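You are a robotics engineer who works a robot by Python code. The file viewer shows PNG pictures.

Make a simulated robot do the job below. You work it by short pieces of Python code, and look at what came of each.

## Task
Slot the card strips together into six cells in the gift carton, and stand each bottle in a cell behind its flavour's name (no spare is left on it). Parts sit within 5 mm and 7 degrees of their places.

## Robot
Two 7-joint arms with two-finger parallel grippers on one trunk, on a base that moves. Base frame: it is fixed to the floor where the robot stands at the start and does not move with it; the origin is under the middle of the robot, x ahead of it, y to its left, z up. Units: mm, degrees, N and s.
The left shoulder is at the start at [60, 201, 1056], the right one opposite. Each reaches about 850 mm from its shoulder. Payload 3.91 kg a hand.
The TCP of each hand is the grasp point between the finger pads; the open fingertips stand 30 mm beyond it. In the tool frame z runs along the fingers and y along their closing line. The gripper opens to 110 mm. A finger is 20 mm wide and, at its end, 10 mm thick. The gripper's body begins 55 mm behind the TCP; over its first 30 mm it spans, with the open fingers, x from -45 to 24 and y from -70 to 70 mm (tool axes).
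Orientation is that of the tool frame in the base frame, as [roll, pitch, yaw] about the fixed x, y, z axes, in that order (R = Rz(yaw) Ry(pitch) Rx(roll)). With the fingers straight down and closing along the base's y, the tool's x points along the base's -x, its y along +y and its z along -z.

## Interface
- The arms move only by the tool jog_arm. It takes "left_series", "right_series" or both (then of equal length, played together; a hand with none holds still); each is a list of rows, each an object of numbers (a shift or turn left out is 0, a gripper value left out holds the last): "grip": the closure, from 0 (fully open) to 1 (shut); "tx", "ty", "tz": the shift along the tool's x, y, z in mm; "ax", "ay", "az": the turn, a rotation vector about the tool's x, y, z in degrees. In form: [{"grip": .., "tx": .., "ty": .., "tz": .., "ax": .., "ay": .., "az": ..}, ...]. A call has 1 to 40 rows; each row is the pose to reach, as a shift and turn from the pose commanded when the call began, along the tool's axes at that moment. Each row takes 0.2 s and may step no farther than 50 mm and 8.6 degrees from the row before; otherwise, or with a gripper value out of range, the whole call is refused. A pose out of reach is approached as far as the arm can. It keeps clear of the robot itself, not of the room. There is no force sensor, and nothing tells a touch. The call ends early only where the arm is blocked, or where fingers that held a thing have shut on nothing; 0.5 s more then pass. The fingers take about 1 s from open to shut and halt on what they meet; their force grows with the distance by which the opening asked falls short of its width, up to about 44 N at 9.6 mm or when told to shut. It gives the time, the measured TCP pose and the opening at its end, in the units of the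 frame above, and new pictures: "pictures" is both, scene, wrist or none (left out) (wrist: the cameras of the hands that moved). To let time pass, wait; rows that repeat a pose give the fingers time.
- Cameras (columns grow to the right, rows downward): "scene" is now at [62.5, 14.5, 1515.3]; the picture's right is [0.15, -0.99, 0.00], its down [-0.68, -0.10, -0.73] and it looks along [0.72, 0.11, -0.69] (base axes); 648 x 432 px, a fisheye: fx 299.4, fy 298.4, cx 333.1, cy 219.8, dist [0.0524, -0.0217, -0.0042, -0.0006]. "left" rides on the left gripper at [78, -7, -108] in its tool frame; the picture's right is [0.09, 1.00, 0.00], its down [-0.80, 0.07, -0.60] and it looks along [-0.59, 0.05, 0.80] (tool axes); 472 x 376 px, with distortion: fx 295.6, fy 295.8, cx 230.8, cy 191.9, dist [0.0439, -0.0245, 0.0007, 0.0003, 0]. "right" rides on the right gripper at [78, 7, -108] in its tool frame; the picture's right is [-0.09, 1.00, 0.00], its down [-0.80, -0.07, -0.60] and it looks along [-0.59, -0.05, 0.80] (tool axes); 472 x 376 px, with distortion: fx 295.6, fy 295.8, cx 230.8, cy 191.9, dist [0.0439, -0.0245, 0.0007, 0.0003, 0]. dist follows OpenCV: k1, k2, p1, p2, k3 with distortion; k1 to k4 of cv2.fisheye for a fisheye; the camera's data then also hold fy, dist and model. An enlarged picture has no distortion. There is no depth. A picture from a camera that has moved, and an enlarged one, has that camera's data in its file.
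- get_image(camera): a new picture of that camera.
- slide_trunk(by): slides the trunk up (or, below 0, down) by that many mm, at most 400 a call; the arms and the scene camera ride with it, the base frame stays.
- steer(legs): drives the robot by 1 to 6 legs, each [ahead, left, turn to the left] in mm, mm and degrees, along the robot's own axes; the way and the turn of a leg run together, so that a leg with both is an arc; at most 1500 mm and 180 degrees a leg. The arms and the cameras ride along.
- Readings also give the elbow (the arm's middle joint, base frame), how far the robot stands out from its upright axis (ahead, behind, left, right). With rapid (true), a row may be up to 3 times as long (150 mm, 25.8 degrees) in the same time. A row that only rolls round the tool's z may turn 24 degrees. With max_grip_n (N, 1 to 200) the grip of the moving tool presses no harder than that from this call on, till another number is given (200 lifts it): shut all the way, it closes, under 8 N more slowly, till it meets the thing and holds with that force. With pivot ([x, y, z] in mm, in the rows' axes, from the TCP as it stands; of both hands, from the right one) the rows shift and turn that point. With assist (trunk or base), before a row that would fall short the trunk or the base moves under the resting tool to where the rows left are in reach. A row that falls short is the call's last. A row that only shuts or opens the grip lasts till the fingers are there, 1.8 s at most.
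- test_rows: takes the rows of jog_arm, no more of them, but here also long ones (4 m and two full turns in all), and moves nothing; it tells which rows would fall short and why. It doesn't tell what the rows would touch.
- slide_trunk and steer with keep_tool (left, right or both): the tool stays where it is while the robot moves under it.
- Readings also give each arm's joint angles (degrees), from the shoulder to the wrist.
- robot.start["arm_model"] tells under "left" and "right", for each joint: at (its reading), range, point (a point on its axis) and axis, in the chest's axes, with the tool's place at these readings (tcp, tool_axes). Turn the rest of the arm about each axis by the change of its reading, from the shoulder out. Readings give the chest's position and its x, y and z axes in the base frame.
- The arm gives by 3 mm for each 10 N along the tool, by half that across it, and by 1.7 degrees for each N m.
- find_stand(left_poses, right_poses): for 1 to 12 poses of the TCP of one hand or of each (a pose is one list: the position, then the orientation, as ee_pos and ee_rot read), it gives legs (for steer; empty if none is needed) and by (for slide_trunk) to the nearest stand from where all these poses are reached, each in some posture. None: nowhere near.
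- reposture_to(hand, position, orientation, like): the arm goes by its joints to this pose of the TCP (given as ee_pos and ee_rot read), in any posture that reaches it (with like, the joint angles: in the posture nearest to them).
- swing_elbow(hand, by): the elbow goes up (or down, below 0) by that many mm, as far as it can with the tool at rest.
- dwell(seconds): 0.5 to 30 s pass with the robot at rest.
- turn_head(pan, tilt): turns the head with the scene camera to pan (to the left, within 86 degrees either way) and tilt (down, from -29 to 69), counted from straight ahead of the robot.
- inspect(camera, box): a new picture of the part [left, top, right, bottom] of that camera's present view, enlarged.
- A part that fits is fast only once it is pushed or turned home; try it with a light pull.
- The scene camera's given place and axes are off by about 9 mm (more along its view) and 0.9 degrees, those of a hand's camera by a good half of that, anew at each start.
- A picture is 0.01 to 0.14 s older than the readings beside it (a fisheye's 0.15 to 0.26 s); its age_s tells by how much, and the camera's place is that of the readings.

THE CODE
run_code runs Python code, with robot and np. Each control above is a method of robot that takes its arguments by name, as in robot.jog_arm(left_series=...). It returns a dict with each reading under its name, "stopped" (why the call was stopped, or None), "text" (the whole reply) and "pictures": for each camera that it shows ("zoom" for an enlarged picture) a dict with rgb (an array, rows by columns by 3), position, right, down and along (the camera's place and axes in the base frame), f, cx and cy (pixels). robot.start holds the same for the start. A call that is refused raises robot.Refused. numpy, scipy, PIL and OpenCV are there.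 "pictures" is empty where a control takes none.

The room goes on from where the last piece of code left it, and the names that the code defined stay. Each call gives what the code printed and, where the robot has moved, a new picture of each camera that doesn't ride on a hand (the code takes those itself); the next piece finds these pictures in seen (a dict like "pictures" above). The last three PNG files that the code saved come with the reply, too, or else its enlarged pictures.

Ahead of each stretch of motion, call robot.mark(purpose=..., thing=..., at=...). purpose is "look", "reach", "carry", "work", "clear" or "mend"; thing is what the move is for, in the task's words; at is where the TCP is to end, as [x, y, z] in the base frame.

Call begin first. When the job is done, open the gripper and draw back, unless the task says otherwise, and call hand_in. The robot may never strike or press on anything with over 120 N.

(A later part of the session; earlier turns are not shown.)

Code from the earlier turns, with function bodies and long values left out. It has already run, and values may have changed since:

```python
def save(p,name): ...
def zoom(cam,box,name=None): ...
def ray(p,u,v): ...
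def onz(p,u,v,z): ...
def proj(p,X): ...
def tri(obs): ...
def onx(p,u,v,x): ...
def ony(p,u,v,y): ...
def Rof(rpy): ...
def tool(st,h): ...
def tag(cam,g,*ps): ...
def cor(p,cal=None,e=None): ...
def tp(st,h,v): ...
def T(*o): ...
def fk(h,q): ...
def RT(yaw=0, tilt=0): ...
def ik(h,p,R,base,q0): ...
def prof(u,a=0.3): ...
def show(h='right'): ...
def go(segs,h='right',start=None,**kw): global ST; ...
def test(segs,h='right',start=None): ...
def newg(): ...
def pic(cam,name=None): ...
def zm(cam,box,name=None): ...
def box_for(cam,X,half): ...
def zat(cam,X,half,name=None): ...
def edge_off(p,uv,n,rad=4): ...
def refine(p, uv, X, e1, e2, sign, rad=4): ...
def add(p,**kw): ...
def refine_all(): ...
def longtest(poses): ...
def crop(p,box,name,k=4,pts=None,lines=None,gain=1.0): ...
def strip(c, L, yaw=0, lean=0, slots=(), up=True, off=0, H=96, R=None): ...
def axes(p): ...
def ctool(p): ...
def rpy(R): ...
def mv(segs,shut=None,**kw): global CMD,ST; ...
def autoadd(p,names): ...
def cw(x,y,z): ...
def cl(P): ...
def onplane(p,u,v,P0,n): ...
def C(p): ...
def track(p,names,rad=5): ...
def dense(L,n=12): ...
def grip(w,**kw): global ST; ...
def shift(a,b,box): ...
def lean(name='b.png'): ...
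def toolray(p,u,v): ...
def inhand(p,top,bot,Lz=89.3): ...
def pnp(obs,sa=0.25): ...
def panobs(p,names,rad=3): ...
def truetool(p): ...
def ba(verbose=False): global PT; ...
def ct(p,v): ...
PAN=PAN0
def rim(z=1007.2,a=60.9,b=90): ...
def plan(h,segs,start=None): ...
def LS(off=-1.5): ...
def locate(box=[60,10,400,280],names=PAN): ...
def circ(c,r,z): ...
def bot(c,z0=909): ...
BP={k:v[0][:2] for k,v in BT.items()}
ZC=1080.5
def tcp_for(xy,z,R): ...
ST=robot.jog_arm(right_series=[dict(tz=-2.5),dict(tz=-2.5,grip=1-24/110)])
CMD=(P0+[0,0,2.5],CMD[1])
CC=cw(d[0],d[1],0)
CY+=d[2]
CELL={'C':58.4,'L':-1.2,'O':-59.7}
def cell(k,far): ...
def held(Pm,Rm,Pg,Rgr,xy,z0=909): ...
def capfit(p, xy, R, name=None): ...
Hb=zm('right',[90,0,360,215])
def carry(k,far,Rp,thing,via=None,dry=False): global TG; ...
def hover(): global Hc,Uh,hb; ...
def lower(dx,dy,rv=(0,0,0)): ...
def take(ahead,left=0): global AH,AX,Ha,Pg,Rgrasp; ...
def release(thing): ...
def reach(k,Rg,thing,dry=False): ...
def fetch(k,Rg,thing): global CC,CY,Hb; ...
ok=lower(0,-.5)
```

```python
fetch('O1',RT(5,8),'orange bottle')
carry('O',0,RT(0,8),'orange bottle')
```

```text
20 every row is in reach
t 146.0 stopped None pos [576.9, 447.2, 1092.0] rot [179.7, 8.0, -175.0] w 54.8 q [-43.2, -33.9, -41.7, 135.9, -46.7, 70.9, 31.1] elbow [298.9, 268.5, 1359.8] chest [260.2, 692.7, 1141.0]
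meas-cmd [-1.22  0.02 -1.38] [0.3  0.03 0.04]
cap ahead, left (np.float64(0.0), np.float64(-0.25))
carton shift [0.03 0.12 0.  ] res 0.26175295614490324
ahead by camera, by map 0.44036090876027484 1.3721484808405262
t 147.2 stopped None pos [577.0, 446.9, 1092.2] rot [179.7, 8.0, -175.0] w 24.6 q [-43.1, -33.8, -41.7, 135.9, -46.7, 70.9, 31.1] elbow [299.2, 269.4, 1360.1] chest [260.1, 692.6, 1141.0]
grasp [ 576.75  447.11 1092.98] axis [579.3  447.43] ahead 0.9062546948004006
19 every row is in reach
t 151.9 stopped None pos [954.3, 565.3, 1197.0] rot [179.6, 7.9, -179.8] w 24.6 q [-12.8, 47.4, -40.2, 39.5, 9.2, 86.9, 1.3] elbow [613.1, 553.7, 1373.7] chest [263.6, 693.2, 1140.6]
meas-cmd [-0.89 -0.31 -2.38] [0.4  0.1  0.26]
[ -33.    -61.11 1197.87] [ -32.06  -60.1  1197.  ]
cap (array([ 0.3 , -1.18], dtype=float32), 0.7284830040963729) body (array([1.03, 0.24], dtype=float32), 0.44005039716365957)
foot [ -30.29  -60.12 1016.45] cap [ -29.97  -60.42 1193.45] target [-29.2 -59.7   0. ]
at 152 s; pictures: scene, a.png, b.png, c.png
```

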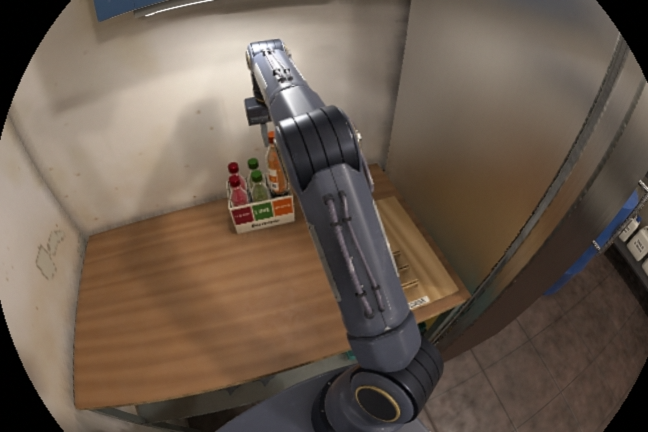

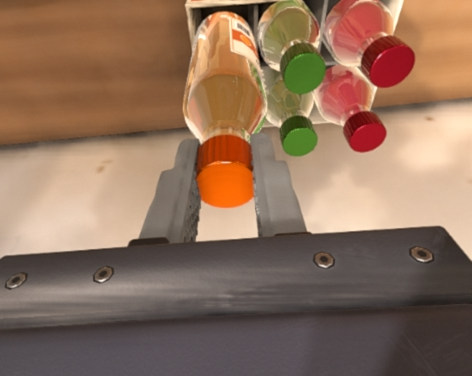

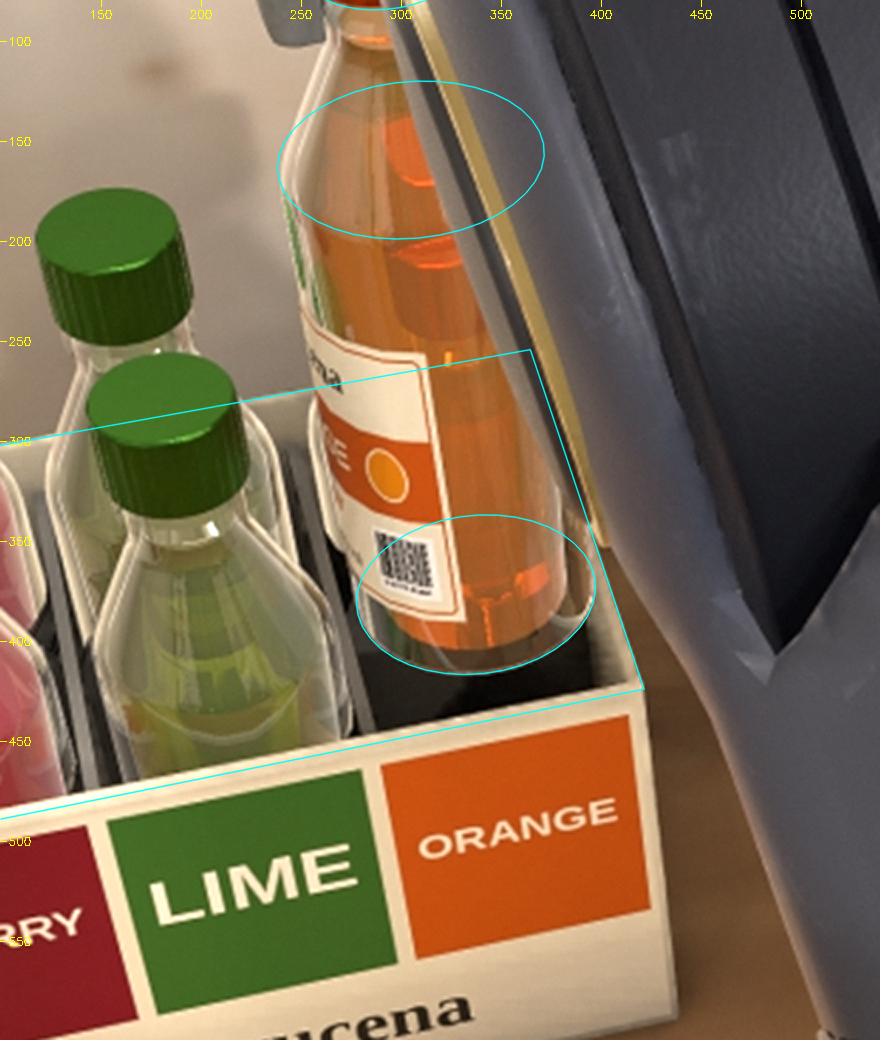

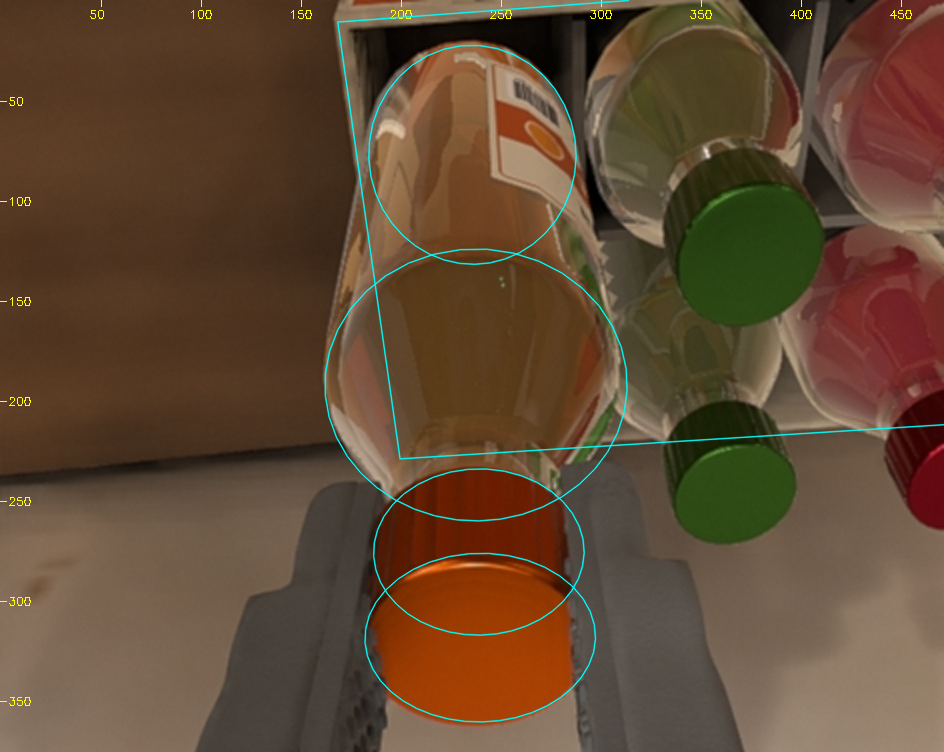

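```python
ok=lower(.7,.4)
if ok:
    release('orange bottle')
    HF0=pic('right')
    robot.mark(purpose='clear',thing='gift carton',at=[760,420,1200])
    mv([dict(p=CMD[0]+[-15,0,65],v=130),dict(p=[760,420,1200],R=RT(0,8),w=110,ov=.4)])
    VF=zat('scene',[980,625,995],46,'a.png')
    HF=pic('right','b.png')
    zat('scene',[740,350,910],95,'c.png')
    track(VF,PAN)
```

```text
t 154.6 stopped None pos [955.1, 565.0, 1085.8] rot [179.6, 8.0, -179.8] w 24.6 q [-13.1, 50.3, -40.6, 55.9, 11.4, 68.4, -0.9] elbow [620.9, 566.3, 1364.6] chest [263.4, 693.3, 1140.5]
meas-cmd [-0.79 -1.01 -1.28] [0.4  0.   0.26]
above home -1.0136287511486444
t 155.4 stopped None pos [955.5, 565.9, 1085.6] rot [179.6, 7.9, -179.8] w 41.6 q [-13.1, 50.4, -40.6, 56.0, 11.4, 68.3, -0.9] elbow [622.1, 564.2, 1360.6] chest [263.3, 693.3, 1140.5]
cap moved (array([1.13, 2.36], dtype=float32), 0.9694108911106798)
t 158.3 stopped None pos [759.0, 416.6, 1197.7] rot [179.6, 7.9, -179.8] w 109.7 q [-33.5, 5.5, -53.9, 91.5, -13.9, 70.7, -2.6] elbow [424.2, 426.1, 1463.0] chest [261.8, 692.7, 1140.5]
meas-cmd [-1.  -3.4 -2.3] [0.4  0.1  0.26]
carton shift [ 0.17  0.1  -0.  ] res 0.23902452773506866
at 158 s; pictures: scene, a.png, b.png, c.png
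```

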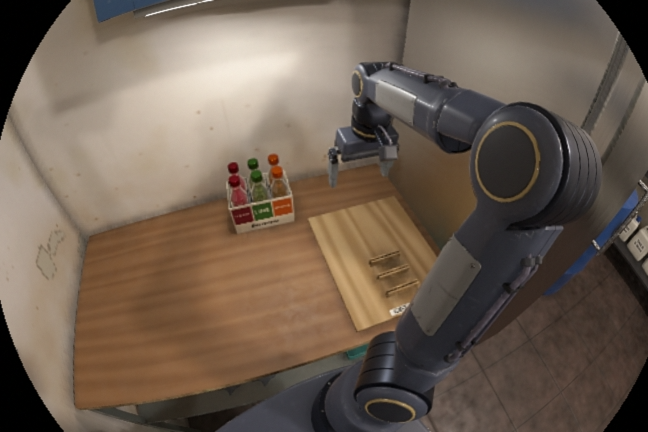

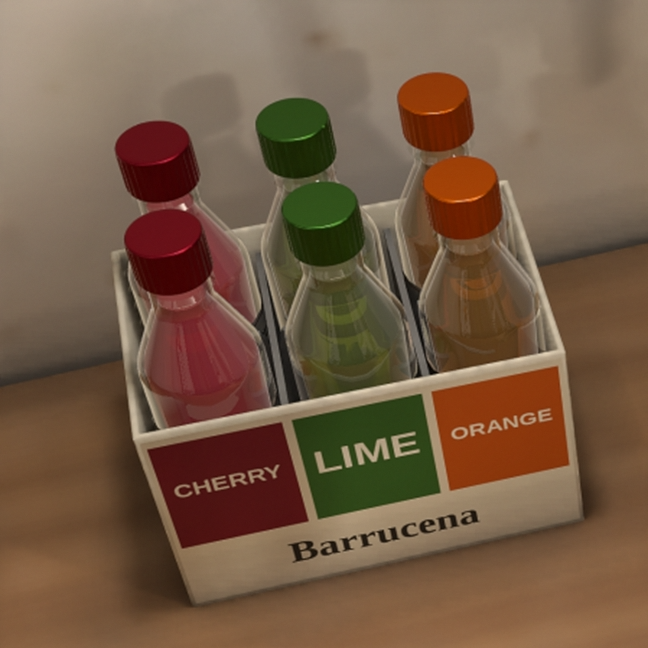

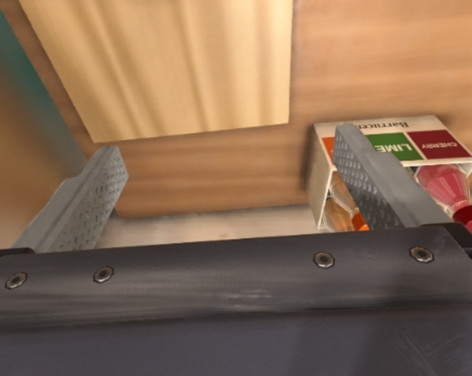

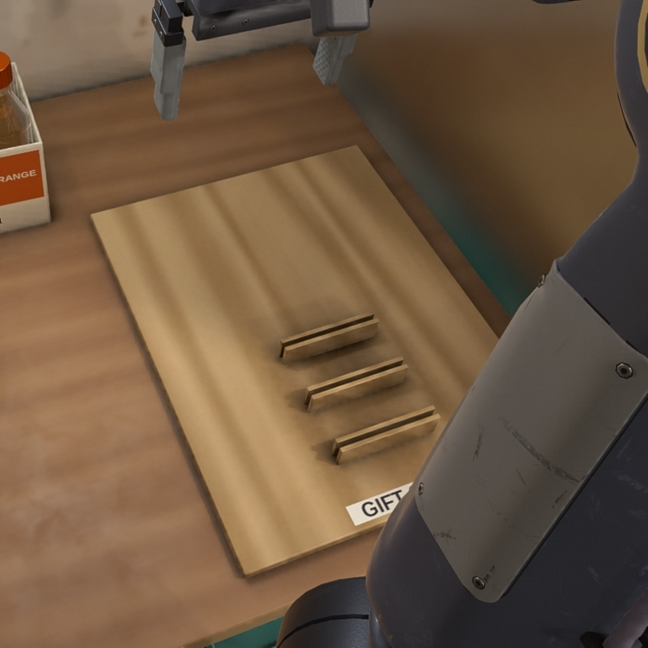

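```python
L=[]
for (x,y),uv in zip([(29.5,59),(29.5,0),(29.5,-59),(-29.5,59),(-29.5,0),(-29.5,-59)],[(152,143),(292,119.5),(433.5,94),(163,233),(319.5,205.5),(460.5,179.5)]):
    print((x,y),cl(onz(C(VF),*uv,1084.3))[:2]-[x,y]); L+=bot(cw(x,y,0),904)[:2]
crop(VF,[80,50,600,470],'a.png',2,lines=L,gain=1.4)
print(CC,CY)
```

```text
(29.5, 59) [-1.09 -2.34]
(29.5, 0) [-1.3  -0.17]
(29.5, -59) [-0.31 -0.65]
(-29.5, 59) [-1.01 -1.48]
(-29.5, 0) [-1.45 -3.2 ]
(-29.5, -59) [-1.09 -0.87]
[988.16 624.4    0.  ] -1.7352158537162379
at 158 s; pictures: a.png
```

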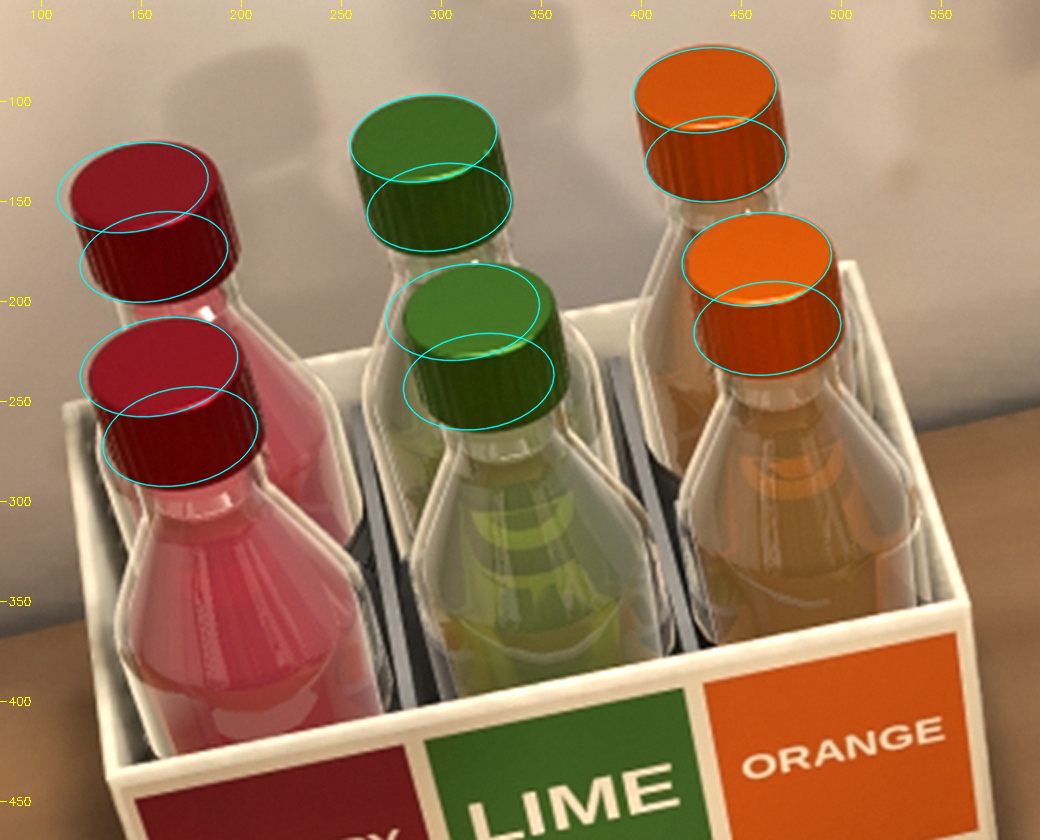

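Request:
hand_in()

```text
Handed in.
```

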